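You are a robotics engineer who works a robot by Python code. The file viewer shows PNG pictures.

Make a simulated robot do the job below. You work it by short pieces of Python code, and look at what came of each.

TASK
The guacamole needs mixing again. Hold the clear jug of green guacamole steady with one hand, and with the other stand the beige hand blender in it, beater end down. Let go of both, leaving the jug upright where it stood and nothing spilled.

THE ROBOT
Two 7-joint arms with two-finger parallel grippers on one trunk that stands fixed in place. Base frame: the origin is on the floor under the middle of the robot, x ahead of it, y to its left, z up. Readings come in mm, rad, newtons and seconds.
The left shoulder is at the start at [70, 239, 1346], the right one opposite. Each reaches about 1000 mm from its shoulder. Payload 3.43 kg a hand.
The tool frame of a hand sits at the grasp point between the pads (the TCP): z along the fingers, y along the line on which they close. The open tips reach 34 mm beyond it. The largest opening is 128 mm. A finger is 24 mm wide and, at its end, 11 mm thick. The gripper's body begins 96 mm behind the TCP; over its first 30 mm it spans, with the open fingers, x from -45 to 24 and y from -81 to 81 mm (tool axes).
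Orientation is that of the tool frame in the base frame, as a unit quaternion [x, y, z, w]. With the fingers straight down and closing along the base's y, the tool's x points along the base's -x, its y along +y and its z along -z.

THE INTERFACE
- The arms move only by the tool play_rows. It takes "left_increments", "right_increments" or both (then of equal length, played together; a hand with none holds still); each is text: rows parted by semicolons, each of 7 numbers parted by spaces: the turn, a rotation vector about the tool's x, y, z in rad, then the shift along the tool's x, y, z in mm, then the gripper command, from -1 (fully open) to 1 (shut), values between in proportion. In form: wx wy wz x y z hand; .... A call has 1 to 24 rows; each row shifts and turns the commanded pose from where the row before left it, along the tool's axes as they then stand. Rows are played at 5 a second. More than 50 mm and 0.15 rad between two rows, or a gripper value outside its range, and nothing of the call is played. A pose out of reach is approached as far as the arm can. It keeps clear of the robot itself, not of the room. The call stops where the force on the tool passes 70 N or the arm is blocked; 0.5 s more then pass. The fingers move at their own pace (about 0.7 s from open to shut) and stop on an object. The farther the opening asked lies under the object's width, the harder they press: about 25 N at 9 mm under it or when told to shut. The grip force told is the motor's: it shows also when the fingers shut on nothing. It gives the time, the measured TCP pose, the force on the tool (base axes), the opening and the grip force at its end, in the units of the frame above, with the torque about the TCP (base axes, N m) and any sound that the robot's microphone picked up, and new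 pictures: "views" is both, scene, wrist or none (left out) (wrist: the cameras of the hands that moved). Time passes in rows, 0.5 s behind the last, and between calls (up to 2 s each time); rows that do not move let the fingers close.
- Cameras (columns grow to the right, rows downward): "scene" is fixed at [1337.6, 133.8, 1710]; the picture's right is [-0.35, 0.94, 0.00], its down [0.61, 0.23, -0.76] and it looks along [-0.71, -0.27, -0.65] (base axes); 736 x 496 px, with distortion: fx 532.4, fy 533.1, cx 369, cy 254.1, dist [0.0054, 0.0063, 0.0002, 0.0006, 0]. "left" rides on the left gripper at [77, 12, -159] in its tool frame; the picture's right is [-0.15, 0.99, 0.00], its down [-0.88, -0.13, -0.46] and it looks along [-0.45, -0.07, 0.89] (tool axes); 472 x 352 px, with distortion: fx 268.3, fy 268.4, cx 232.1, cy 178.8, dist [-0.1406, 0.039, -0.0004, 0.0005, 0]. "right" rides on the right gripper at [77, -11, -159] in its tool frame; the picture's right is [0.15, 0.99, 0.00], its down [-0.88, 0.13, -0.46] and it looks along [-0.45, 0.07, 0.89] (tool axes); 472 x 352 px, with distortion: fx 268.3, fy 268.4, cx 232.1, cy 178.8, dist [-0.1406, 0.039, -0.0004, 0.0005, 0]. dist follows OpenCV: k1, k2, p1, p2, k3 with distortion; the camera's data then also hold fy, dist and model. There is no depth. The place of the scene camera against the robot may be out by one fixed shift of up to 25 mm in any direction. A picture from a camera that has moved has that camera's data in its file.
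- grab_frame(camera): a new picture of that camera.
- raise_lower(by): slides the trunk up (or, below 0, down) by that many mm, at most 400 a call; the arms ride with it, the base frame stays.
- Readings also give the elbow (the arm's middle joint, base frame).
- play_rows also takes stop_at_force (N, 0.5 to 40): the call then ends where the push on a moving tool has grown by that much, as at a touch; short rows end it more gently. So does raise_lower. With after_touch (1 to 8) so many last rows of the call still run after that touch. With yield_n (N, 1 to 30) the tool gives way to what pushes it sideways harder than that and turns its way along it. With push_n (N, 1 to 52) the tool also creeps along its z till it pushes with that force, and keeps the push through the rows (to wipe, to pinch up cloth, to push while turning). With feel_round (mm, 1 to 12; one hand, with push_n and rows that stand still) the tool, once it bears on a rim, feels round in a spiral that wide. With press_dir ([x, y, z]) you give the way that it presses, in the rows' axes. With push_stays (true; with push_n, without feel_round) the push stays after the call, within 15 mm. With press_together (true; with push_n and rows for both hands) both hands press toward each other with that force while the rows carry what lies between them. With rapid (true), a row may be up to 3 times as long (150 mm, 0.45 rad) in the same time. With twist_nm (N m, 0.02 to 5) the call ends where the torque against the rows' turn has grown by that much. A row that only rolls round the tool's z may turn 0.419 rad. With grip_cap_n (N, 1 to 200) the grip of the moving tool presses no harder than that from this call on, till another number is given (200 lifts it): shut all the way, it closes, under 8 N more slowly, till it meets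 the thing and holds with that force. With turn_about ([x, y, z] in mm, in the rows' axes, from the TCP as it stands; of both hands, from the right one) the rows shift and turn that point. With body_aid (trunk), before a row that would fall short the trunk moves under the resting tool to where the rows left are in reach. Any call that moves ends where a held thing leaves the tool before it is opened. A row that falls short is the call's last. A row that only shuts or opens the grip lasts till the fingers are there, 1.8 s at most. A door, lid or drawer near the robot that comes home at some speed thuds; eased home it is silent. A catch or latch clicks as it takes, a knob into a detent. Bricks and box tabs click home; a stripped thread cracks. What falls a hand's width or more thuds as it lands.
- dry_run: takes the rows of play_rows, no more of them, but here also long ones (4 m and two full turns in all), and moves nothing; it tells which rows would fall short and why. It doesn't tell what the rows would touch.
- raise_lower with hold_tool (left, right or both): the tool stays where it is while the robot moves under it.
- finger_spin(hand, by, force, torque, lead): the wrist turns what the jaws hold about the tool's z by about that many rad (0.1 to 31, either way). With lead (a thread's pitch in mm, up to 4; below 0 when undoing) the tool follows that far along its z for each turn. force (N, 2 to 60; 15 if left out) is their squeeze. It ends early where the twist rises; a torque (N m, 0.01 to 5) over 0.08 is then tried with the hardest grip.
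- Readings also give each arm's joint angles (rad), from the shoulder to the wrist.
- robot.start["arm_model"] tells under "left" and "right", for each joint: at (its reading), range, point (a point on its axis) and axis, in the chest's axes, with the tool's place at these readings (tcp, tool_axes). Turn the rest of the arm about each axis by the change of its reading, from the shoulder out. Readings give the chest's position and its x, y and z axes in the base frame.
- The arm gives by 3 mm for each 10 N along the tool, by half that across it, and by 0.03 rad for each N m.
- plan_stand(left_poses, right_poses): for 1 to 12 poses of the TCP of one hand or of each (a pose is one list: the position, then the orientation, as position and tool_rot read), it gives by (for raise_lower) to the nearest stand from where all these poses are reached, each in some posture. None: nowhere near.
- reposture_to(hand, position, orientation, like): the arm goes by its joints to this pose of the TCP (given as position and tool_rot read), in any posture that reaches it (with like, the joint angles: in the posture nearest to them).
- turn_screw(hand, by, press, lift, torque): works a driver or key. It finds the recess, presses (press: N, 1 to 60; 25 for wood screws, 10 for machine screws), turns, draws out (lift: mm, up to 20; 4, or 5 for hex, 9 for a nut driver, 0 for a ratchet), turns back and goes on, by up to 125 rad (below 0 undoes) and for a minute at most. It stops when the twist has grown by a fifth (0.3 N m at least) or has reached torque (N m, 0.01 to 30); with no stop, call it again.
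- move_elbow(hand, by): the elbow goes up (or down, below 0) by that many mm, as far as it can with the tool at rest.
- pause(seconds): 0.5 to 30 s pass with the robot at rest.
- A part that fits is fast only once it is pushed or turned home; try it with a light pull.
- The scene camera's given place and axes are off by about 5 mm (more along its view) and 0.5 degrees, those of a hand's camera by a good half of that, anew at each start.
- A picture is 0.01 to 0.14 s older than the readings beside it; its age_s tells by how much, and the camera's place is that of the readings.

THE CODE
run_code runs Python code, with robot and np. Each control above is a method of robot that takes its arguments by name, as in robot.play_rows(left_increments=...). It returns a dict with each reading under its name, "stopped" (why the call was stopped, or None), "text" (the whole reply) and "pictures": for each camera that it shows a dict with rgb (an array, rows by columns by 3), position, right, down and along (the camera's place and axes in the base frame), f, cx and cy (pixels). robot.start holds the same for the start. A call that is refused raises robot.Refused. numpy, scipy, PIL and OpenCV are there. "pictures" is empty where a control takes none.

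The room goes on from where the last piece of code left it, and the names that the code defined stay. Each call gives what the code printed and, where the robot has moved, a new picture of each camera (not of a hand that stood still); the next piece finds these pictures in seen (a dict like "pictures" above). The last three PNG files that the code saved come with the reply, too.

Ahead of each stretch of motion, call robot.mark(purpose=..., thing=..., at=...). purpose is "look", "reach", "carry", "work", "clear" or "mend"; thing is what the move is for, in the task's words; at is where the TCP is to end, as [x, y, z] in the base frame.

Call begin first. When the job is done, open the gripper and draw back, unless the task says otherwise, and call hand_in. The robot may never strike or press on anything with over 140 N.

Request:
begin()

```text
The code runs in /workdir/runs/start0.
time_s: 0.0
left_position: [475.5, 214.4, 1312.0]
left_tool_rot: [0.0, 1.0, 0.0, -0.001]
left_wrist_force: [0.7, 0.9, 1.2]
left_moment: [-0.01, -0.03, -0.02]
left_grip_width: 128.1
left_grasp_force: 0.0
left_joint angles: [1.817, 0.784, -1.272, 2.08, 1.967, -1.883, 1.388]
left_elbow: [381.3, 519.4, 1435.2]
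right_position: [411.9, -158.7, 1360.6]
right_tool_rot: [0.0, 1.0, 0.0, -0.001]
right_wrist_force: [1.4, 0.6, 0.2]
right_moment: [0.01, -0.02, 0.01]
right_grip_width: 128.1
right_grasp_force: 0.0
right_joint angles: [1.785, 0.597, -1.012, 2.15, -1.009, 2.007, -1.41]
right_elbow: [426.6, -459.0, 1444.5]
trunk travel left (down, up): [-826.0, 114.0]
chest position: [4.9, -0.5, 1345.5]
chest axes: [[1.0, -0.0002, -0.0039], [0.0002, 1.0, -0.0003], [0.0039, 0.0003, 1.0]]
at 0 s; pictures: scene, right, left
```

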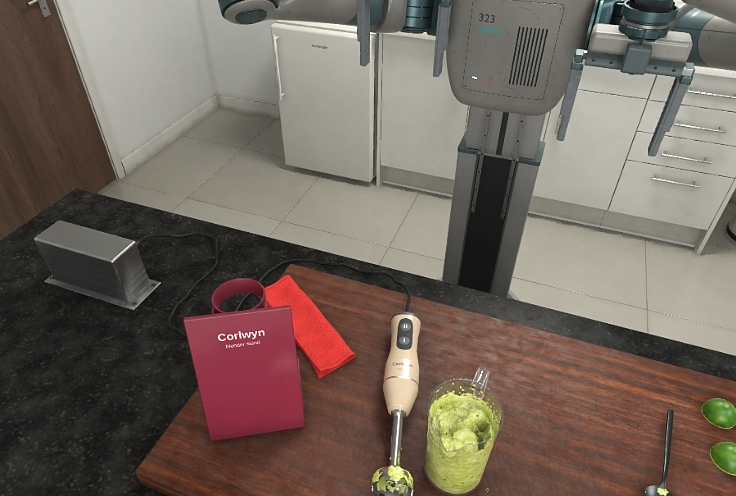

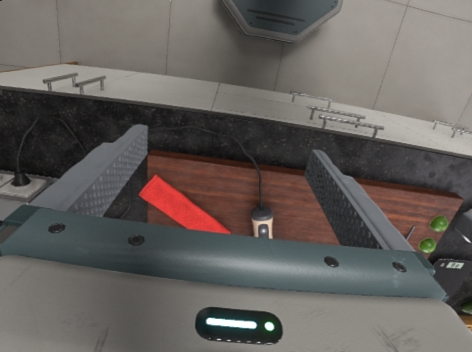

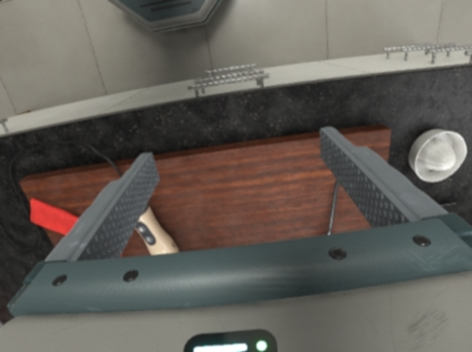

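```python
import cv2, json
from PIL import Image
print(robot.start.keys())
print(robot.start['arm_model'])
P=robot.start['pictures']
for k,v in P.items():
    print(k,{a:(b if a!='rgb' else b.shape) for a,b in v.items()})
def up(rgb,name,box=None,s=3):
    im=Image.fromarray(np.asarray(rgb).astype(np.uint8))
    if box: im=im.crop(box)
    im=im.resize((im.width*s,im.height*s),Image.BICUBIC); im.save(name)
up(P['scene']['rgb'],'a.png',(330,280,540,496),5)
up(P['scene']['rgb'],'b.png',None,2)
up(P['right']['rgb'],'c.png',None,3)
```

```text
dict_keys(['stopped', 'text', 'time_s', 'left_position', 'left_tool_rot', 'left_wrist_force', 'left_moment', 'left_grip_width', 'left_grasp_force', 'left_joint angles', 'left_elbow', 'right_position', 'right_tool_rot', 'right_wrist_force', 'right_moment', 'right_grip_width', 'right_grasp_force', 'right_joint angles', 'right_elbow', 'trunk travel left (down, up)', 'chest position', 'chest axes', 'pictures', 'arm_model'])
{'left': {'at': [1.81619, 0.78383, -1.27235, 2.07991, 1.96629, -1.88321, 1.38666], 'range': [[-1.15192, 2.96706], [-0.40143, 2.56563], [-2.56563, 2.56563], [0.03491, 2.51327], [-2.86234, 2.86234], [-2.00713, 2.00713], [-3.00197, 3.00197]], 'point': [[64.8, 162.9, 0.7], [64.8, 239.1, 0.7], [153.0, 329.8, 23.2], [377.8, 519.4, 90.3], [425.3, 428.0, 135.7], [464.9, 213.9, 206.4], [465.3, 213.9, 151.4]], 'axis': [[0.0, -1.0, -0.0003], [-0.2467, -0.0003, 0.9691], [-0.6863, -0.706, -0.1749], [0.4369, -0.2079, -0.8751], [-0.1732, 0.9352, -0.3087], [-0.9829, -0.1842, -0.0066], [-0.0068, 0.0001, 1.0]], 'slides': [False, False, False, False, False, False, False], 'tcp': [466.5, 213.9, -29.6], 'tool_axes': [[-1.0, -0.0012, -0.0068], [-0.0012, 1.0, -0.0002], [0.0068, -0.0001, -1.0]]}, 'right': {'at': [1.78512, 0.5976, -1.01299, 2.15025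, -1.0081, 2.00661, -1.4097], 'range': [[-1.15192, 2.96706], [-0.40143, 2.56563], [-2.56563, 2.56563], [0.03491, 2.51327], [-2.86234, 2.86234], [-2.00713, 2.00713], [-3.00197, 3.00197]], 'point': [[64.8, -163.7, 0.6], [64.8, -239.8, 0.5], [168.5, -312.1, 23.5], [422.0, -458.0, 97.4], [434.4, -364.5, 158.8], [400.6, -159.6, 255.2], [400.9, -159.6, 200.2]], 'axis': [[0.0, -1.0, -0.0003], [0.2166, 0.0003, -0.9763], [0.807, -0.5628, 0.1789], [-0.4745, -0.4378, 0.7636], [-0.1478, 0.8948, 0.4212], [-0.9871, -0.1599, -0.0066], [0.0066, 0.0, -1.0]], 'slides': [False, False, False, False, False, False, False], 'tcp': [402.1, -159.6, 19.2], 'tool_axes': [[-1.0, 0.0005, -0.0066], [0.0005, 1.0, 0.0], [0.0066, 0.0, -1.0]]}}
scene {'position': array([1337.6,  133.8, 1710. ]), 'right': array([-0.3494,  0.937 ,  0.    ]), 'down': array([ 0.6094,  0.2272, -0.7596]), 'along': array([-0.7117, -0.2654, -0.6504]), 'f': 532.4, 'cx': 369.0, 'cy': 254.1, 'fy': 533.1, 'dist': array([0.0054, 0.0063, 0.0002, 0.0006, 0.    ]), 'model': 'radial', 'age_s': 0.128, 'rgb': (496, 736, 3)}
right {'position': array([ 336.1, -171. , 1521.2]), 'right': array([-1.451e-01,  9.894e-01, -6.000e-04]), 'down': array([0.8809, 0.1295, 0.4552]), 'along': array([ 0.4505,  0.0656, -0.8905]), 'f': 268.3, 'cx': 232.1, 'cy': 178.8, 'fy': 268.4, 'dist': array([-0.1406,  0.039 , -0.0004,  0.0005,  0.    ]), 'model': 'radial', 'age_s': 0.021, 'rgb': (352, 472, 3)}
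left {'position': array([ 398.8,  224.8, 1470.6]), 'right': array([ 1.453e-01,  9.894e-01, -1.000e-04]), 'down': array([ 0.8808, -0.1293,  0.4554]), 'along': array([ 0.4506, -0.0663, -0.8903]), 'f': 268.3, 'cx': 232.1, 'cy': 178.8, 'fy': 268.4, 'dist': array([-0.1406,  0.039 , -0.0004,  0.0005,  0.    ]), 'model': 'radial', 'age_s': 0.024, 'rgb': (352, 472, 3)}
at 0 s; pictures: a.png, b.png, c.png
```

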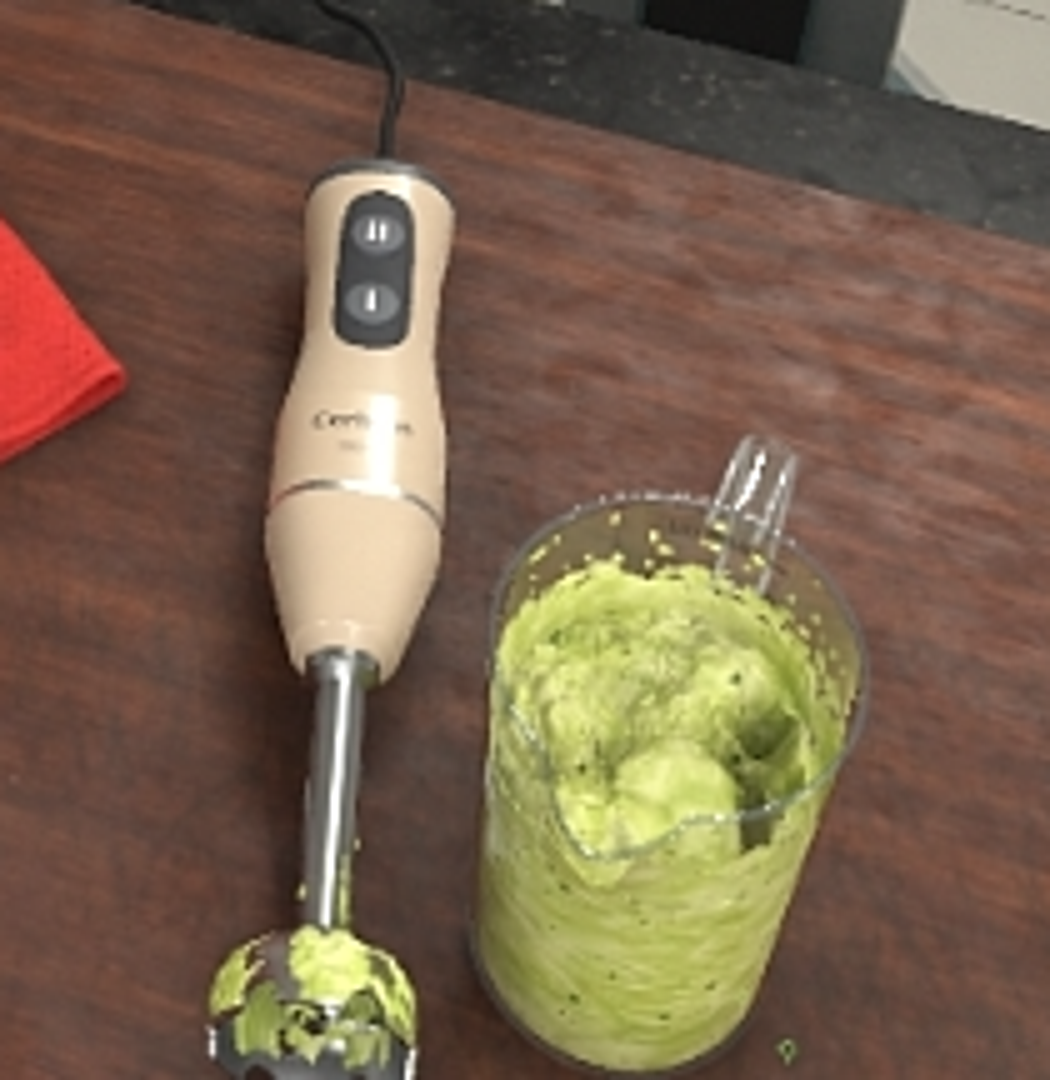

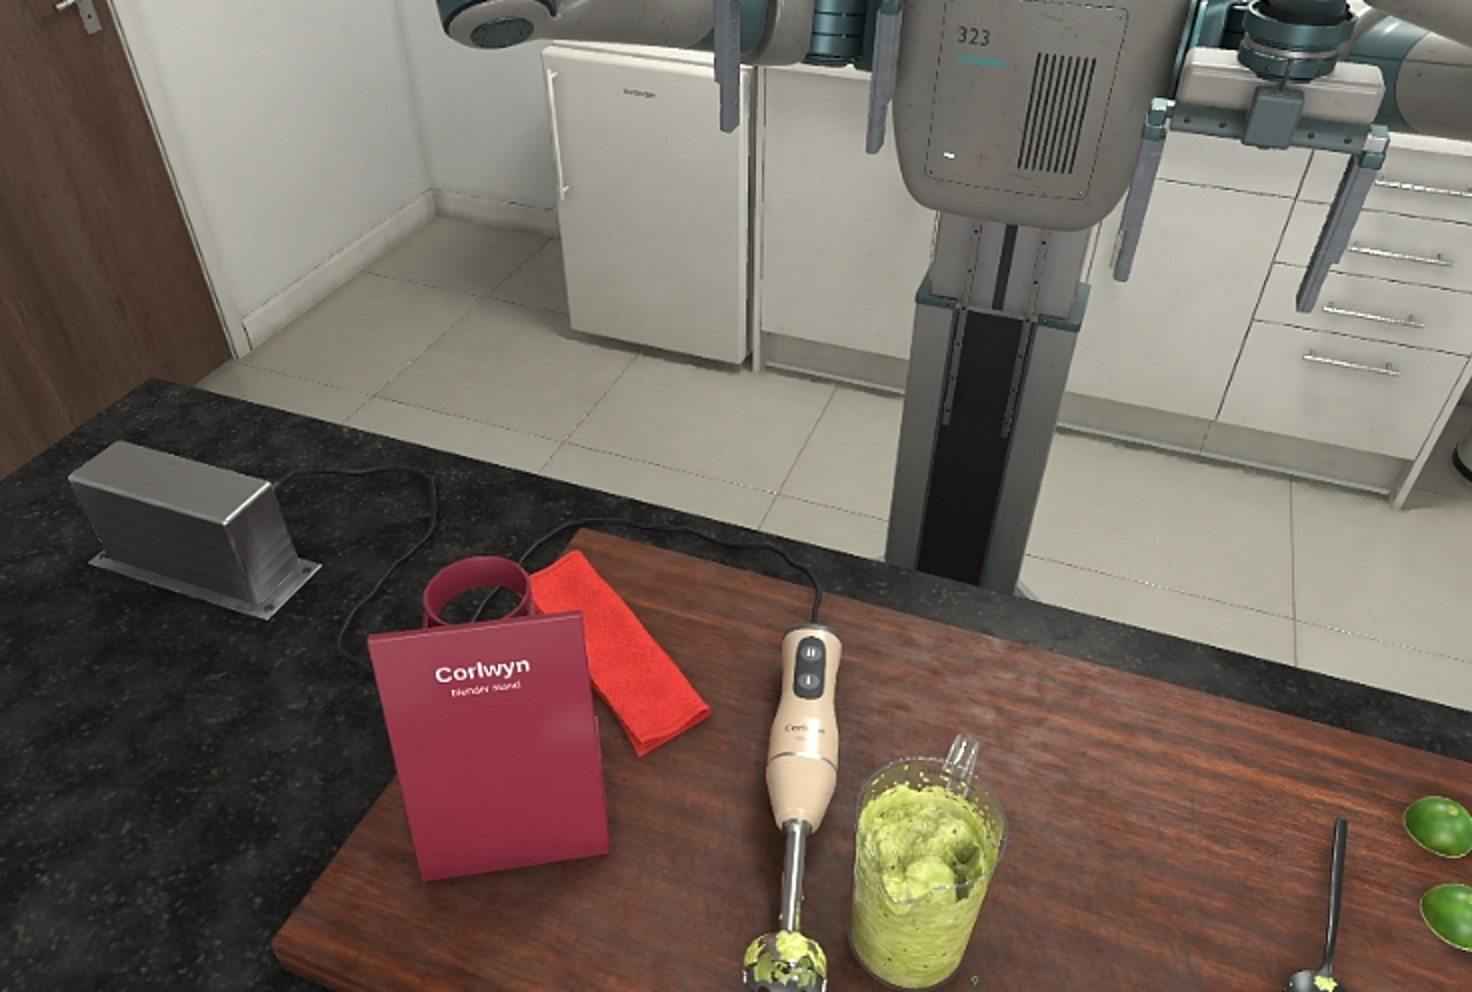

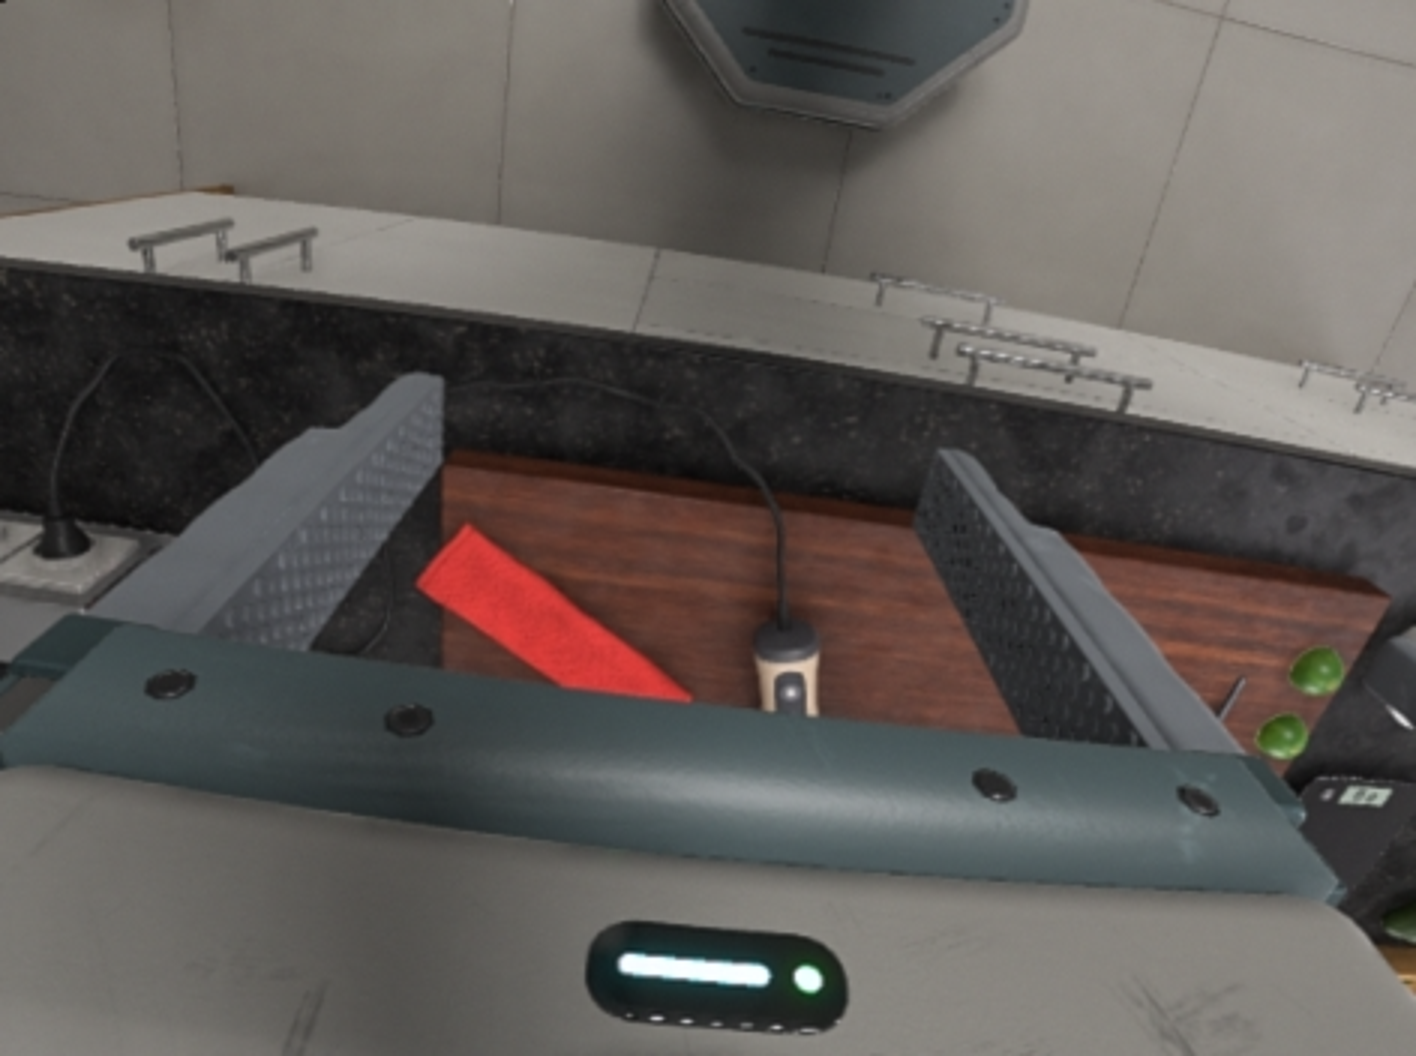

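```python
from scipy.spatial.transform import Rotation as R
def ray(c,u,v):
    K=np.array([[c['f'],0,c['cx']],[0,c['fy'],c['cy']],[0,0,1]])
    p=cv2.undistortPointsIter(np.array([[[u,v]]],float),K,np.array(c['dist'],float),None,None,(cv2.TERM_CRITERIA_COUNT|cv2.TERM_CRITERIA_EPS,100,1e-9))[0,0]
    d=p[0]*np.array(c['right'])+p[1]*np.array(c['down'])+np.array(c['along'])
    return np.array(c['position'],float),d/np.linalg.norm(d)
def proj(c,X):
    X=np.atleast_2d(np.array(X,float))-c['position']
    Xc=np.stack([X@c['right'],X@c['down'],X@c['along']],1)
    K=np.array([[c['f'],0,c['cx']],[0,c['fy'],c['cy']],[0,0,1]])
    p,_=cv2.projectPoints(Xc,np.zeros(3),np.zeros(3),K,np.array(c['dist'],float))
    return p[:,0]
def onz(c,u,v,z):
    o,d=ray(c,u,v); return o+d*(z-o[2])/d[2]
def tri(obs):
    A=np.zeros((3,3));b=np.zeros(3);rs=[]
    for c,u,v in obs:
        o,d=ray(c,u,v);M=np.eye(3)-np.outer(d,d);A+=M;b+=M@o;rs.append((o,M))
    X=np.linalg.solve(A,b)
    return X.round(1),[round(float(np.linalg.norm(M@(X-o))),1) for o,M in rs]
S0,R0,L0=P['scene'],P['right'],P['left']
up(L0['rgb'],'a.png',None,3)
up(S0['rgb'],'b.png',(250,230,450,380),6)
up(R0['rgb'],'c.png',(120,110,320,260),6)
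```

```text
at 0 s; pictures: a.png, b.png, c.png
```

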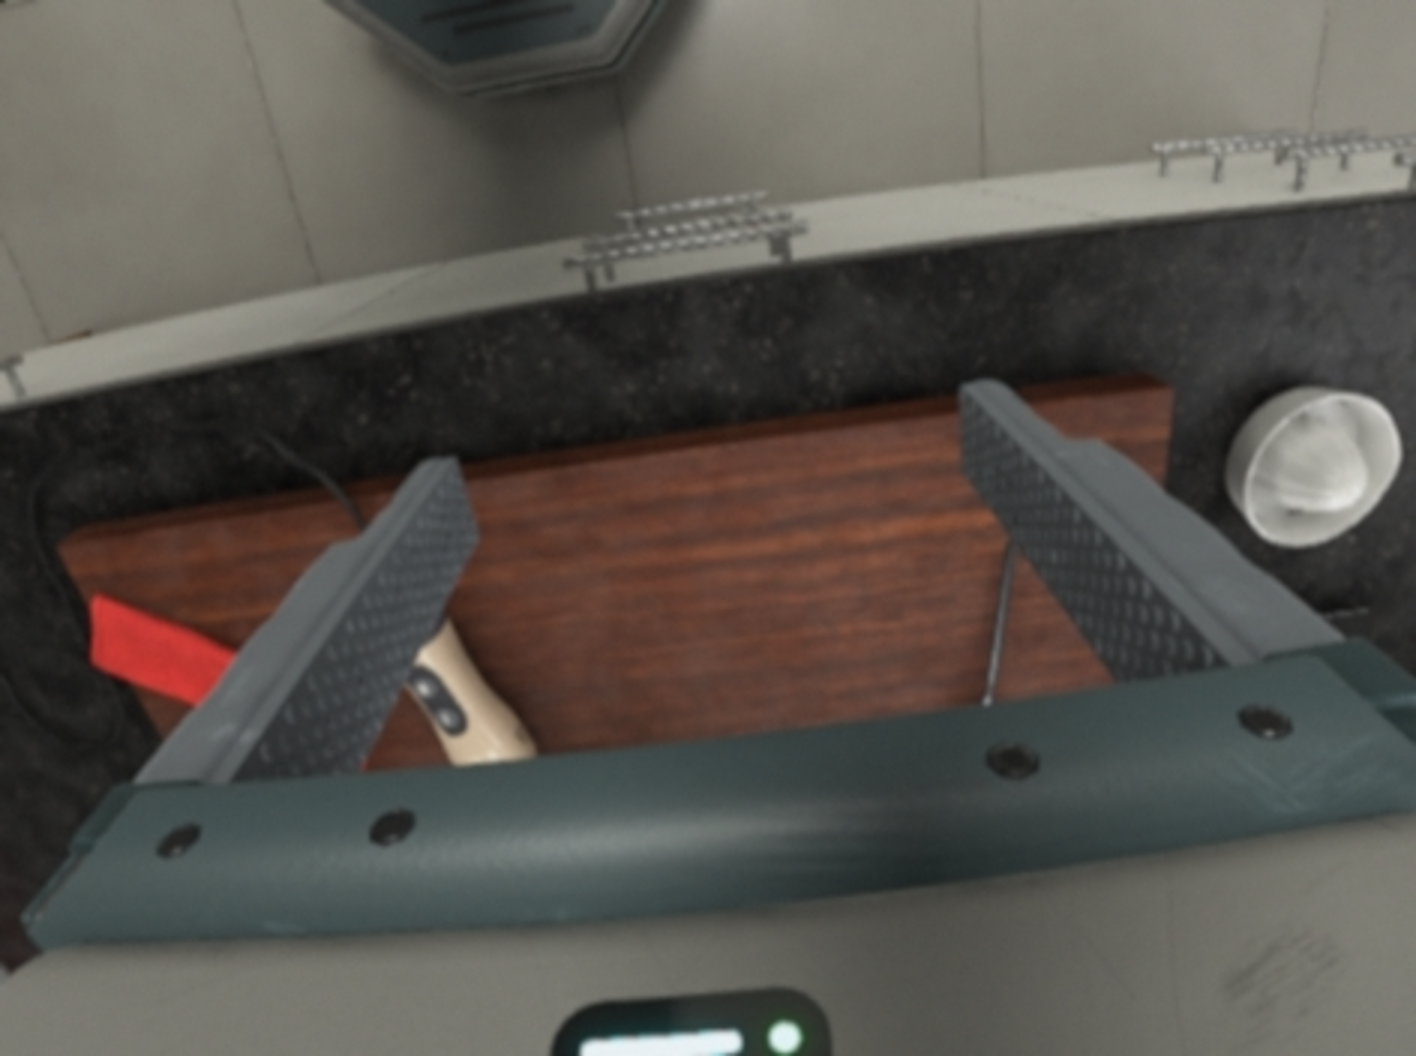

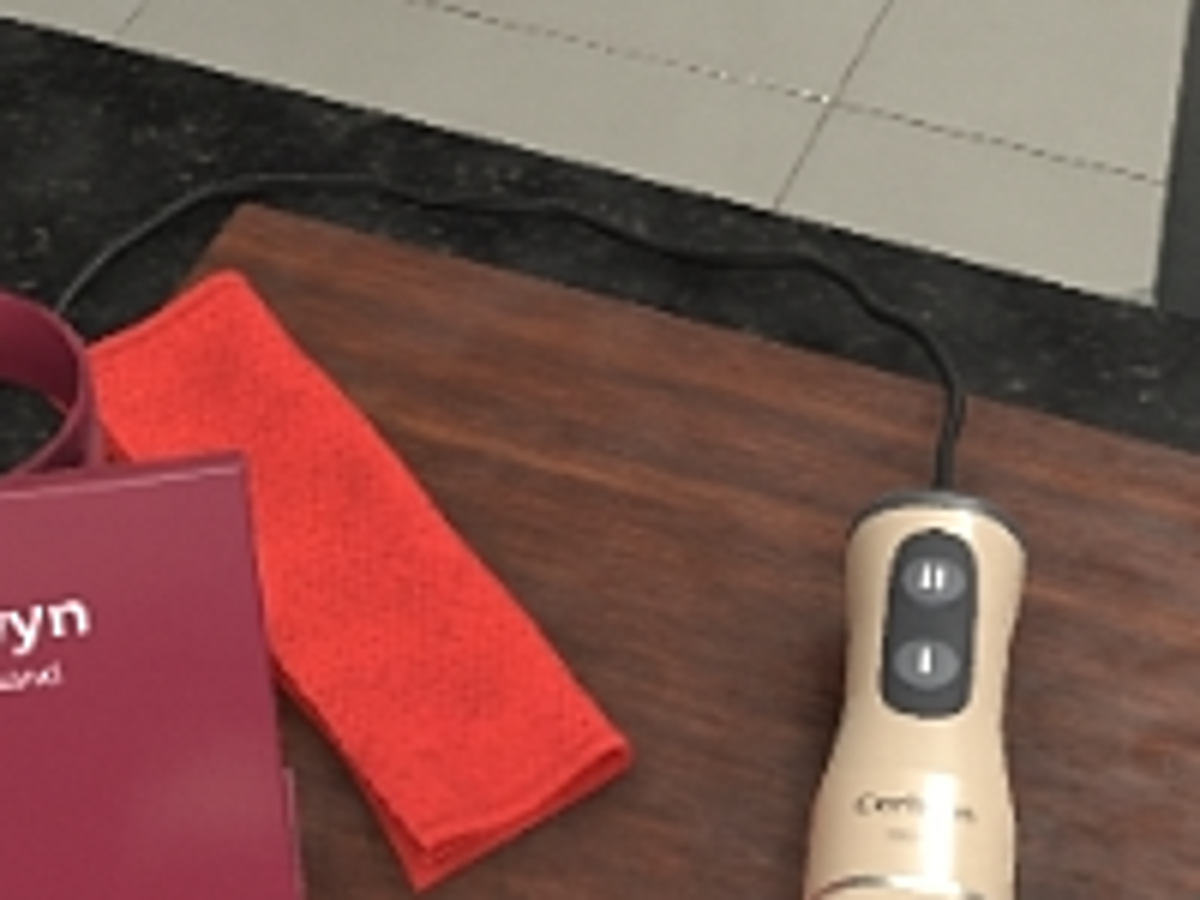

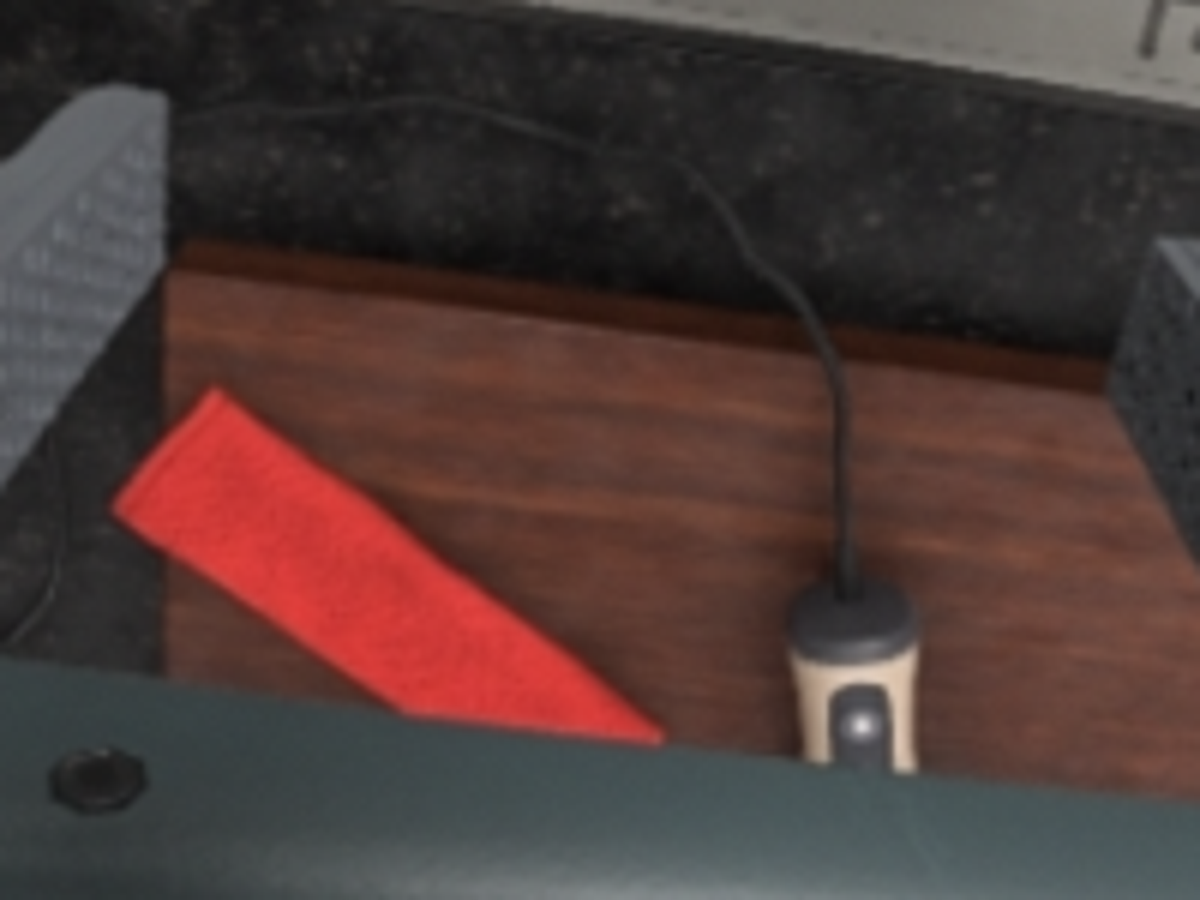

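```python
def px(X,Y,x0=0,y0=0,s=3): return (x0+(X+.5)/s-.5, y0+(Y+.5)/s-.5)
F={
'board corner':dict(S=px(243,203,250,230,6),R=px(168,270,120,110,6),L=px(58,546)),
'cloth c1':dict(S=px(233,268,250,230,6),R=px(217,386,120,110,6),L=px(97,595)),
'btn II':dict(S=px(932,578,250,230,6),R=px(860,724,120,110,6),L=px(425,688)),
'btn I':dict(S=px(925,662,250,230,6),L=px(447,716)),
'board c2':dict(R=px(1390,598),L=px(1173,388)),
'spoon end':dict(S=px(1341,819,s=2),R=px(1243,678)),
'lime1':dict(S=px(1438,825,s=2),R=px(1316,670)),
}
C=dict(S=S0,R=R0,L=L0)
for k,f in F.items():
    print(k,'all',tri([(C[c],*f[c]) for c in f]))
    if 'R' in f and 'L' in f:
        X,e=tri([(C[c],*f[c]) for c in 'RL']); print('   RL',X,e, 'scene proj',proj(S0,X),f.get('S'))
# finger tips in scene
for h in ['left','right']:
    p=np.array(robot.start[h+'_position']);Rm=R.from_quat(robot.start[h+'_tool_rot']).as_matrix()
    for s in (-1,1):
        print(h,s,proj(S0,p+Rm@np.array([0,s*(64+5.5),34])))
up(S0['rgb'],'a.png',(540,20,720,170),6)
up(S0['rgb'],'b.png',(330,0,480,100),6)
```

```text
board corner all (array([ 594. , -328.1,  946.9]), [3.0, 5.0, 4.8])
   RL [ 600.5 -337.1  933.4] [1.7, 1.7] scene proj [[284.31452082 269.67420123]] (290.0833333333333, 263.4166666666667)
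cloth c1 all (array([ 636.9, -306.7,  957.3]), [2.9, 4.0, 5.7])
   RL [ 644.2 -313.8  943.8] [2.0, 2.0] scene proj [[284.10050441 281.82405269]] (288.4166666666667, 274.25)
btn II all (array([ 727.6,  -31. , 1002.3]), [5.0, 7.3, 4.3])
   RL [738.6 -34.8 988.4] [1.4, 1.4] scene proj [[398.06715332 336.20688377]] (404.91666666666663, 325.9166666666667)
btn I all (array([ 756.7,  -18.7, 1004.4]), [0.6, 0.6])
board c2 all (array([609.5, 551.7, 914.5]), [1.2, 1.2])
   RL [609.5 551.7 914.5] [1.2, 1.2] scene proj [[743.34489775 402.35031893]] None
spoon end all (array([700.6, 415.2, 945.8]), [7.0, 7.0])
lime1 all (array([681.4, 487.2, 948.4]), [6.8, 6.8])
left -1 [[555.40445292 137.52021556]]
left 1 [[645.09893192 152.09143128]]
right -1 [[360.69581392  65.46355681]]
right 1 [[432.10964209  75.6525191 ]]
at 0 s; pictures: a.png, b.png
```

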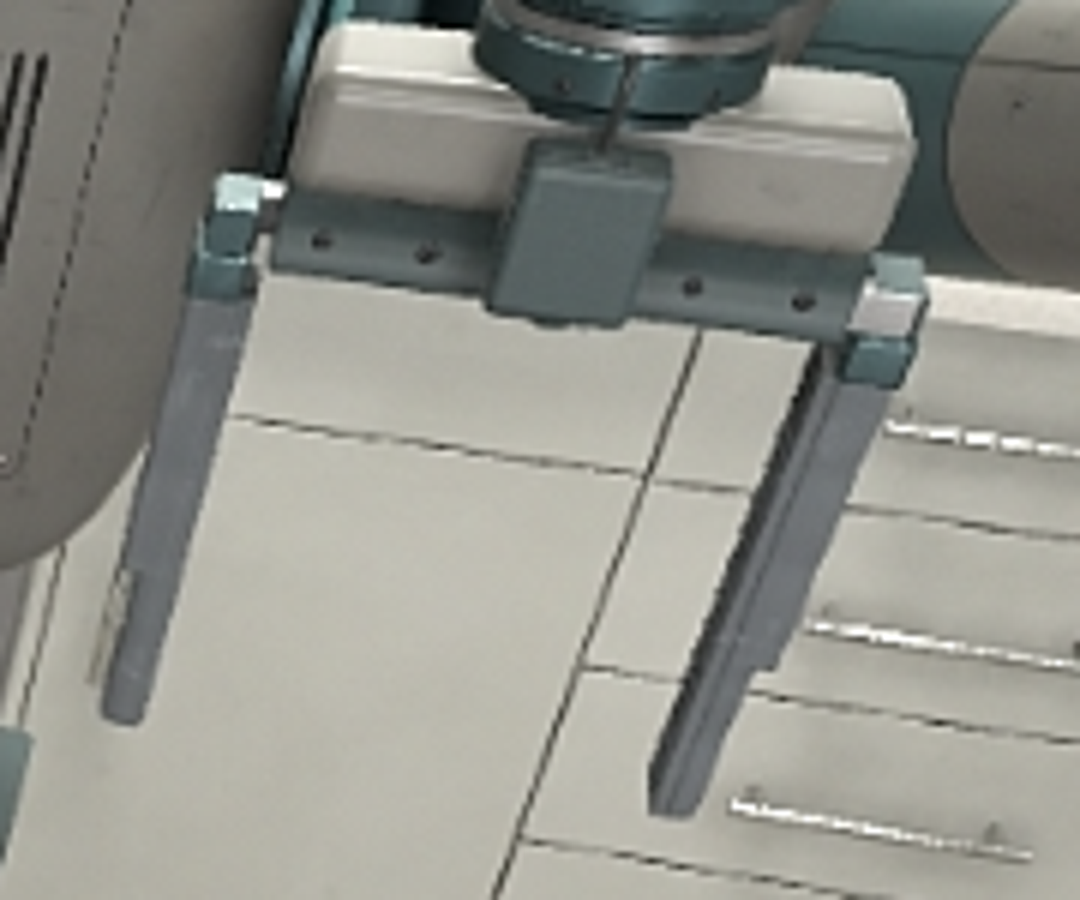

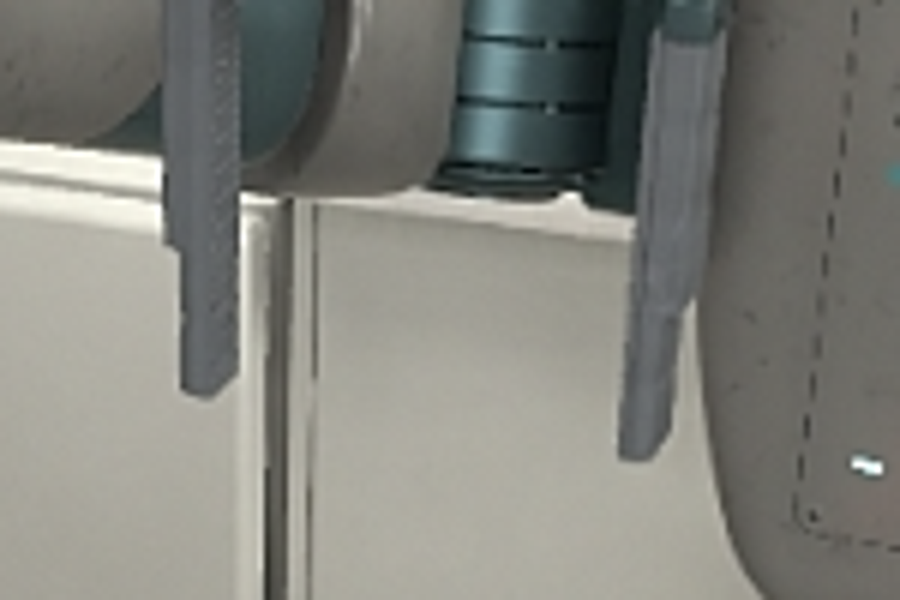

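```python
from scipy.optimize import least_squares
def adj(c,p):
    # p: shift in cam axes (3), rot in cam axes (3)
    M=np.stack([c['right'],c['down'],c['along']],1)
    U,_,Vt=np.linalg.svd(M);M=U@Vt
    M2=M@R.from_rotvec(p[3:6]).as_matrix()
    d=dict(c);d['position']=np.array(c['position'])+M@p[:3];d['right'],d['down'],d['along']=M2.T
    return d
tips=[]
for h,uv in [('left',[(560.1,139.9),(651.9,155.4)]),('right',[(363.4,65.8),(436.3,76.3)])]:
    p=np.array(robot.start[h+'_position']);Rm=R.from_quat(robot.start[h+'_tool_rot']).as_matrix()
    for s,q in zip((-1,1),uv): tips.append((p+Rm@np.array([-9,s*69.5,34]),q))
names=list(F)
X0=np.array([tri([(C[c],*F[k][c]) for c in F[k]])[0] for k in names])
def res(x):
    cs={k:adj(C[k],x[6*i:6*i+6]) for i,k in enumerate('SRL')}
    X=x[19:].reshape(-1,3);zb=x[18];r=[]
    r+=list(x[0:3]/13)+list(x[3:6]/.007)+list(x[6:9]/2.5)+list(x[9:12]/.005)+list(x[12:15]/2.5)+list(x[15:18]/.005)
    for k,Xi in zip(names,X):
        for c,uv in F[k].items(): r+=list((proj(cs[c],Xi)[0]-uv)/.7)
        if k.startswith('board'): r.append((Xi[2]-zb)/.5)
    for Xi,uv in tips: r+=list((proj(cs['S'],Xi)[0]-uv)/.8)
    return np.array(r)
s=least_squares(res,np.r_[np.zeros(18),935,X0.ravel()],x_scale='jac')
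np.set_printoptions(suppress=True,precision=3,linewidth=150)
print(s.cost,s.x[:18].reshape(3,6),s.x[18]);
cov=np.linalg.inv(s.jac.T@s.jac);print('sd zb',np.sqrt(cov[18,18]))
for k,Xi in zip(names,s.x[19:].reshape(-1,3)):print(k,Xi)
Sa=adj(S0,s.x[:6]);zb=s.x[18]
def A(X,Y): return px(X,Y,330,280,5)
for n,uv,dz in [('cap',A(382,200),30),('ring',A(355,530),32),('shaft top',A(343,670),32),('bell',A(312,1040),34),('jug base',A(618,940),0),('rim',A(680,662),150),('rim',A(680,662),170),('rim',A(680,662),130)]:
    print(n,onz(Sa,*uv,zb+dz))
up(S0['rgb'],'a.png',(410,360,520,496),8)
```

```text
6.558683664983267 [[-7.351  2.137  6.411  0.001  0.001 -0.006]
 [ 0.315  0.968 -3.485 -0.003  0.006 -0.002]
 [-2.097  0.151  0.037 -0.001 -0.006  0.002]] 947.59256414451
sd zb 3.0456289376066796
board corner [ 595.462 -329.881  947.609]
cloth c1 [ 638.478 -308.439  958.497]
btn II [ 728.059  -32.591 1005.311]
btn I [ 757.221  -24.879 1003.501]
board c2 [596.625 526.114 947.576]
spoon end [698.886 412.003 952.345]
lime1 [679.172 483.27  955.189]
cap [688.203 -41.476 977.593]
ring [830.822  -5.561 979.593]
shaft top [881.456   7.004 979.593]
bell [996.197  35.666 981.593]
jug base [919.074 106.921 947.593]
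rim [ 922.029  107.652 1097.593]
rim [ 935.707  108.247 1117.593]
rim [ 908.35   107.057 1077.593]
at 0 s; pictures: a.png
```

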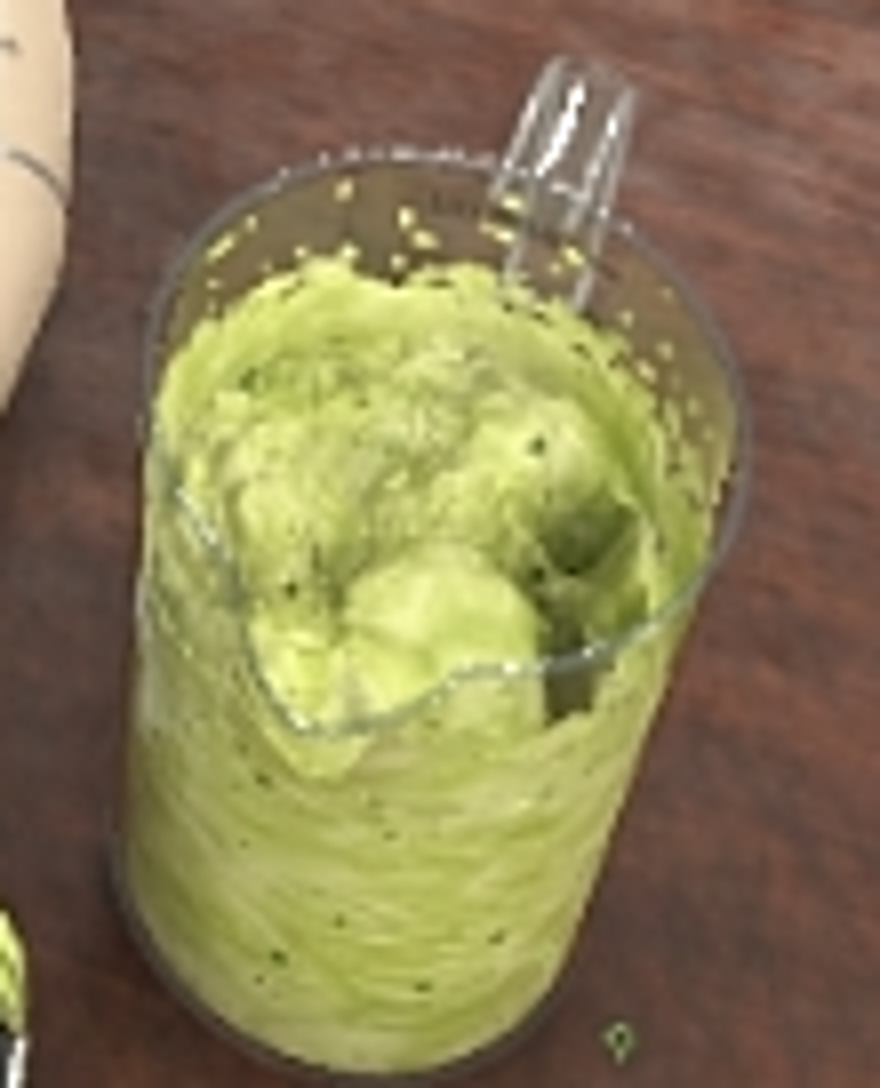

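```python
def J(X,Y): return px(X,Y,410,360,8)
rim=[J(*q) for q in [(146,370),(160,295),(215,218),(290,172),(370,153),(450,155),(640,235),(700,300),(738,380),(745,450),(728,530),(690,595),(630,643),(560,665),(152,440)]]
base=[J(*q) for q in [(113,870),(130,935),(175,1000),(240,1050),(310,1078),(390,1086),(460,1070),(520,1025)]]
def rj(x):
    r=[np.linalg.norm(onz(Sa,*q,x[2])[:2]-x[:2])-x[3] for q in rim]
    r+=[np.linalg.norm(onz(Sa,*q,zb+1)[:2]-x[:2])-x[4] for q in base]
    return r
sj=least_squares(rj,[920,107,1097,50,45]);print(sj.x,np.round(sj.fun,1))
for q in [(555,58),(637,88),(490,190),(610,225),(320,735)]:
    print(q,[onz(Sa,*J(*q),z) for z in (sj.x[2],sj.x[2]-15,sj.x[2]-30)])
# blender outline
for l,r_ in [((305,210),(455,218)),((307,300),(441,308)),((303,340),(437,348)),((280,420),(443,428)),((265,525),(446,535)),((275,600),(425,605)),((295,665),(395,675)),((313,720),(362,722)),((304,900),(347,902)),((208,1040),(417,1055))]:
    a,b=onz(Sa,*A(*l),zb+30),onz(Sa,*A(*r_),zb+30);print((a+b)/2,np.linalg.norm(a-b))
# stand
for q in [(423,881),(608,853)]: print('stand foot',onz(Sa,*px(*q,s=2),zb))
for q in [(369,635),(581,612),(478,588)]: print('stand top',[onz(Sa,*px(*q,s=2),zb+h) for h in (180,220,260)])
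for q in [(820,590),(790,555),(690,535),(600,520),(520,560),(345,640),(430,530),(430,478),(280,483)]: print('cord',onz(Sa,*px(*q,s=2),zb-25))
print('plug',onz(R0,*px(60,530),zb+20))
```

```text
[ 918.366  105.838 1097.516   48.844   43.206] [-0.5 -0.3 -0.3 -0.2 -0.2 -0.2  0.6  0.6  0.4 -0.2 -0.3  0.2  0.6 -0.   0.   0.3  0.8  0.6  0.1 -0.2 -0.2 -0.3 -1. ]
(555, 58) [array([ 843.792,  109.037, 1097.516]), array([ 831.6  ,  108.625, 1082.516]), array([ 819.408,  108.213, 1067.516])]
(637, 88) [array([ 845.072,  123.754, 1097.516]), array([ 832.911,  123.706, 1082.516]), array([ 820.751,  123.658, 1067.516])]
(490, 190) [array([ 875.342,  104.349, 1097.516]), array([ 863.93 ,  103.821, 1082.516]), array([ 852.519,  103.293, 1067.516])]
(610, 225) [array([ 875.083,  124.91 , 1097.516]), array([ 863.664,  124.89 , 1082.516]), array([ 852.246,  124.871, 1067.516])]
(320, 735) [array([ 983.224,  101.544, 1097.516]), array([ 974.48 ,  100.947, 1082.516]), array([ 965.735,  100.349, 1067.516])]
[695.042 -40.113 977.593] 54.766342292031425
[736.382 -29.192 977.593] 47.305531338627524
[754.049 -25.005 977.593] 46.61788150844757
[787.942 -17.152 977.593] 55.09395953029687
[829.379  -5.815 977.593] 58.97101577743977
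[856.179   1.094 977.593] 47.688373612396724
[879.983   7.234 977.593] 31.161522231177592
[897.682  10.657 977.593] 14.986781245175287
[954.275  25.724 977.593] 12.434369934640873
[996.271  35.915 977.593] 57.89970648393062
stand foot [1009.018 -254.356  947.593]
stand foot [ 936.388 -131.112  947.593]
stand top [array([ 933.426, -310.981, 1127.593]), array([ 961.416, -280.688, 1167.593]), array([ 989.406, -250.396, 1207.593])]
stand top [array([ 857.451, -177.197, 1127.593]), array([ 890.711, -156.186, 1167.593]), array([ 923.971, -135.174, 1207.593])]
stand top [array([ 862.873, -262.35 , 1127.593]), array([ 895.757, -235.431, 1167.593]), array([ 928.641, -208.512, 1207.593])]
cord [570.114 -67.857 922.593]
cord [ 530.827 -113.839  922.593]
cord [ 539.68  -226.615  922.593]
cord [ 552.55  -329.906  922.593]
cord [ 641.566 -380.744  922.593]
cord [ 803.969 -484.253  922.593]
cord [ 634.65  -497.098  922.593]
cord [ 556.55  -547.91   922.593]
cord [ 626.578 -704.318  922.593]
plug [ 687.342 -660.916  967.593]
at 0 s; pictures: none, as the robot has not moved
```

```python
from scipy.spatial.transform import Slerp
AM=robot.start['arm_model']
st=dict(robot.start)
def pose(h): return np.array(st[h+'_position'],float),R.from_quat(st[h+'_tool_rot'])
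def ori(az,pitch,camup):
    a,p=np.radians([az,pitch]);z=np.array([np.cos(a)*np.cos(p),np.sin(a)*np.cos(p),-np.sin(p)])
    y=np.array([-np.sin(a),np.cos(a),0])*(-1 if camup else 1)
    return R.from_matrix(np.stack([np.cross(y,z),y,z],1))
def ease(n,k=3):
    w=np.minimum(1,np.minimum(np.arange(1,n+1),np.arange(n,0,-1))/(k+.0));return np.cumsum(w)/w.sum()
def rows(p0,r0,path):
    out=[];mx=[0,0]
    for p,r,g in path:
        w=(r0.inv()*r).as_rotvec();t=r0.inv().apply(p-p0)
        mx=[max(mx[0],np.linalg.norm(w)),max(mx[1],np.linalg.norm(t))]
        out.append(' '.join(f'{v:.5f}' for v in w)+' '+' '.join(f'{v:.2f}' for v in t)+f' {g:.3f}');p0,r0=p,r
    print('rows',len(out),'max',np.round(mx,3))
    return '; '.join(out)
def line(p0,r0,p1,r1,n,g0,g1=None,via=None,k=3):
    g1=g0 if g1 is None else g1
    sl=Slerp([0,1],R.concatenate([r0,r1]));o=[]
    p1=np.array(p1,float)
    for t in np.clip(ease(n,k),0,1):
        p=p0+(p1-p0)*t if via is None else (1-t)**2*p0+2*t*(1-t)*np.array(via)+t*t*p1
        o.append((p,sl(t),g0+(g1-g0)*t))
    return o
def gw(w): return 1-2*w/128
def fk(h,q,chest=None):
    m=AM[h];Rm=np.eye(3);t=np.zeros(3);pts=[]
    for i in range(7):
        ax=np.array(m['axis'][i]);ax=ax/np.linalg.norm(ax);pt=np.array(m['point'][i]);pts.append(Rm@pt+t)
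        Ri=R.from_rotvec(ax*(q[i]-m['at'][i])).as_matrix();t=t+Rm@(pt-Ri@pt);Rm=Rm@Ri
    c=np.array(st['chest position'] if chest is None else chest);Ca=np.array(st['chest axes']).T
    return c+Ca@(Rm@m['tcp']+t),Ca@Rm@np.array(m['tool_axes']).T,[c+Ca@p for p in pts]
def ik(h,p,r,q0):
    lo,hi=np.array(AM[h]['range']).T;q0=np.clip(q0,lo+1e-4,hi-1e-4)
    def f(q):
        a,b,_=fk(h,q);return np.r_[a-p,300*R.from_matrix(b@r.as_matrix().T).as_rotvec(),2*(q-q0)]
    s=least_squares(f,q0,bounds=(lo,hi));return s.x,np.linalg.norm(s.fun[:6])
def simu(h,path,q,every=4):
    for i,(p,r,g) in enumerate(path):
        q,e=ik(h,p,r,q)
        if i%every==every-1 or i==len(path)-1: print(i,q.round(2),round(e,1),fk(h,q)[2][3].round())
    return q
yaw=14.2;a=np.array([np.cos(np.radians(yaw)),np.sin(np.radians(yaw)),0])
ring=np.array([829.4,-5.8,977.3]);G=ring-16*a
rG=ori(yaw,60,True);zG=rG.apply([0,0,1]);pG=G-15*zG;pPre=pG-120*zG
print(pG,pPre)
pr=line(*pose('right'),pPre,rG,24,-1,gw(105))
q=simu('right',pr,np.array(st['right_joint angles']))
q=simu('right',line(pPre,rG,pG,rG,6,0),q,6)
pUp=pG+[-30,0,200]
q=simu('right',line(pG,rG,pUp,rG,6,0),q,6)
rP=ori(12,30,False);pP=np.array([918,106,1162.])-15*rP.apply([0,0,1])
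pc=[(pUp+(pP+[0,0,180]-pUp)*t,ori(yaw+(12-yaw)*t,60-30*t,True)*R.from_rotvec([0,0,-np.pi*t]),1) for t in ease(24,2)]
q=simu('right',pc,q)
q=simu('right',line(pP+[0,0,180],rP,pP,rP,6,0),q,3)
rL=ori(-7,20,False);pL1=np.array([660,215,1105.])
pl=line(*pose('left'),pL1,rL,24,-1,gw(80))
ql=simu('left',pl,np.array(st['left_joint angles']))
ql=simu('left',line(pL1,rL,[826,117,1035],rL,6,0),ql,6)
rr=rows(*pose('right'),pr);ll=rows(*pose('left'),pl)
print(robot.dry_run(left_increments=ll,right_increments=rr)['text'])
full=[pr[i] for i in (5,11,17,23)]+[(pG,rG,0),(pUp,rG,0)]+[pc[i] for i in (2,5,8,11,14,17,20,23)]+[(pP,rP,0)]
print(robot.dry_run(right_increments=rows(*pose('right'),full))['text'])
```

```text
[806.618 -11.565 990.29 ] [ 748.451  -26.283 1094.213]
3 [ 1.71  0.62 -1.09  2.09 -1.17  1.89 -1.18] 0.0 [ 429. -467. 1410.]
7 [ 1.61  0.64 -1.15  2.03 -1.38  1.72 -0.82] 0.0 [ 431. -472. 1374.]
11 [ 1.52  0.62 -1.2   1.97 -1.6   1.57 -0.39] 0.0 [ 437. -463. 1338.]
15 [ 1.42  0.55 -1.24  1.88 -1.85  1.48  0.08] 0.0 [ 448. -438. 1301.]
19 [ 1.34  0.44 -1.25  1.73 -2.1   1.45  0.56] 0.0 [ 462. -393. 1262.]
23 [ 1.28  0.32 -1.25  1.55 -2.27  1.45  0.89] 0.0 [ 472. -345. 1236.]
5 [ 1.19  0.2  -1.3   1.2  -2.33  1.21  0.75] 0.0 [ 469. -294. 1196.]
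5 [ 1.43  0.24 -1.19  1.41 -2.16  1.53  0.81] 0.0 [ 490. -315. 1297.]
3 [ 1.5   0.22 -1.27  1.37 -2.15  1.43  0.37] 0.0 [ 494. -305. 1326.]
7 [ 1.58  0.19 -1.36  1.31 -2.15  1.32 -0.14] 0.0 [ 496. -291. 1357.]
11 [ 1.66  0.15 -1.46  1.24 -2.14  1.21 -0.64] 0.0 [ 496. -272. 1386.]
15 [ 1.73  0.1  -1.55  1.15 -2.14  1.1  -1.14] 0.0 [ 494. -250. 1413.]
19 [ 1.79  0.03 -1.65  1.04 -2.13  0.99 -1.64] 0.0 [ 489. -223. 1436.]
23 [ 1.83 -0.03 -1.73  0.93 -2.11  0.89 -2.09] 0.0 [ 484. -194. 1451.]
2 [ 1.72 -0.02 -1.79  1.   -2.27  0.84 -1.94] 0.0 [ 494. -202. 1404.]
5 [ 1.6  -0.02 -1.84  0.99 -2.43  0.79 -1.81] 0.0 [ 497. -198. 1350.]
3 [ 1.76  0.82 -1.29  2.15  1.76 -1.8   1.35] 0.0 [ 379.  529. 1415.]
7 [ 1.68  0.86 -1.32  2.26  1.46 -1.69  1.34] 0.0 [ 371.  542. 1386.]
11 [ 1.57  0.9  -1.37  2.34  1.11 -1.57  1.36] 0.0 [ 362.  553. 1351.]
15 [ 1.42  0.92 -1.44  2.37  0.7  -1.45  1.39] 0.0 [ 351.  561. 1308.]
19 [ 1.26  0.93 -1.51  2.32  0.27 -1.31  1.44] 0.0 [ 338.  563. 1261.]
23 [ 1.13  0.92 -1.53  2.23 -0.06 -1.2   1.52] 0.0 [ 329.  559. 1226.]
5 [ 1.14  0.51 -1.53  1.57 -0.07 -0.94  1.53] 0.0 [ 424.  421. 1185.]
rows 24 max [ 0.132 20.417]
rows 24 max [ 0.056 12.604]
every row is in reach
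rows 15 max [  0.792 202.237]
every row is in reach
at 0 s; pictures: scene
```

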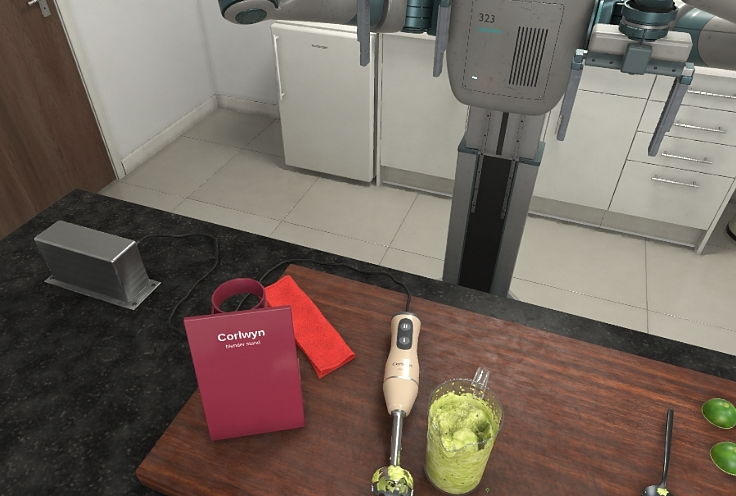

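```python
def play(**k):
    r=robot.play_rows(**k);st.update({a:b for a,b in r.items() if a!='pictures'});print(r['text']);return r
robot.mark(purpose='reach',thing='beige hand blender',at=[float(v) for v in pPre])
r=play(left_increments=ll,right_increments=rr,views='both')
P1=r['pictures'];st1=dict(st)
cmd={'right':(pPre,rG),'left':(pL1,rL)}
for h in cmd: print(h,pose(h)[0]-cmd[h][0],(pose(h)[1]*cmd[h][1].inv()).as_rotvec())
up(P1['scene']['rgb'],'a.png',None,2);up(P1['right']['rgb'],'b.png');up(P1['left']['rgb'],'c.png')
```

```text
time_s: 6.0
left_position: [660.4, 214.7, 1106.9]
left_tool_rot: [0.049, 0.818, -0.033, 0.572]
left_wrist_force: [-0.4, 0.0, -0.7]
left_moment: [0.0, -0.01, 0.0]
left_grip_width: 81.0
left_grasp_force: 0.0
left_joint angles: [1.243, 0.915, -1.66, 2.251, -0.059, -1.227, 1.595]
left_elbow: [343.2, 562.2, 1248.0]
right_position: [749.8, -27.6, 1096.3]
right_tool_rot: [0.959, 0.119, 0.256, -0.03]
right_wrist_force: [1.3, -0.4, 0.6]
right_moment: [0.01, 0.01, 0.01]
right_grip_width: 105.0
right_grasp_force: 0.0
right_joint angles: [1.484, 0.363, -1.548, 1.576, -2.101, 1.276, 1.035]
right_elbow: [481.4, -359.9, 1308.6]
left joints allow a turn about the tool's z of: [5.236, -3.142]
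right joints allow a turn about the tool's z of: [2.618, -4.189]
trunk travel left (down, up): [-826.0, 114.0]
chest position: [5.6, 1.1, 1344.9]
chest axes: [[1.0, 0.0, -0.0044], [0.0, 1.0, -0.0009], [0.0044, 0.0009, 1.0]]
right [ 1.349 -1.317  2.087] [-0.004  0.001 -0.002]
left [ 0.4 -0.3  1.9] [0.002 0.001 0.004]
at 6 s; pictures: scene, right, left, a.png, b.png, c.png
```

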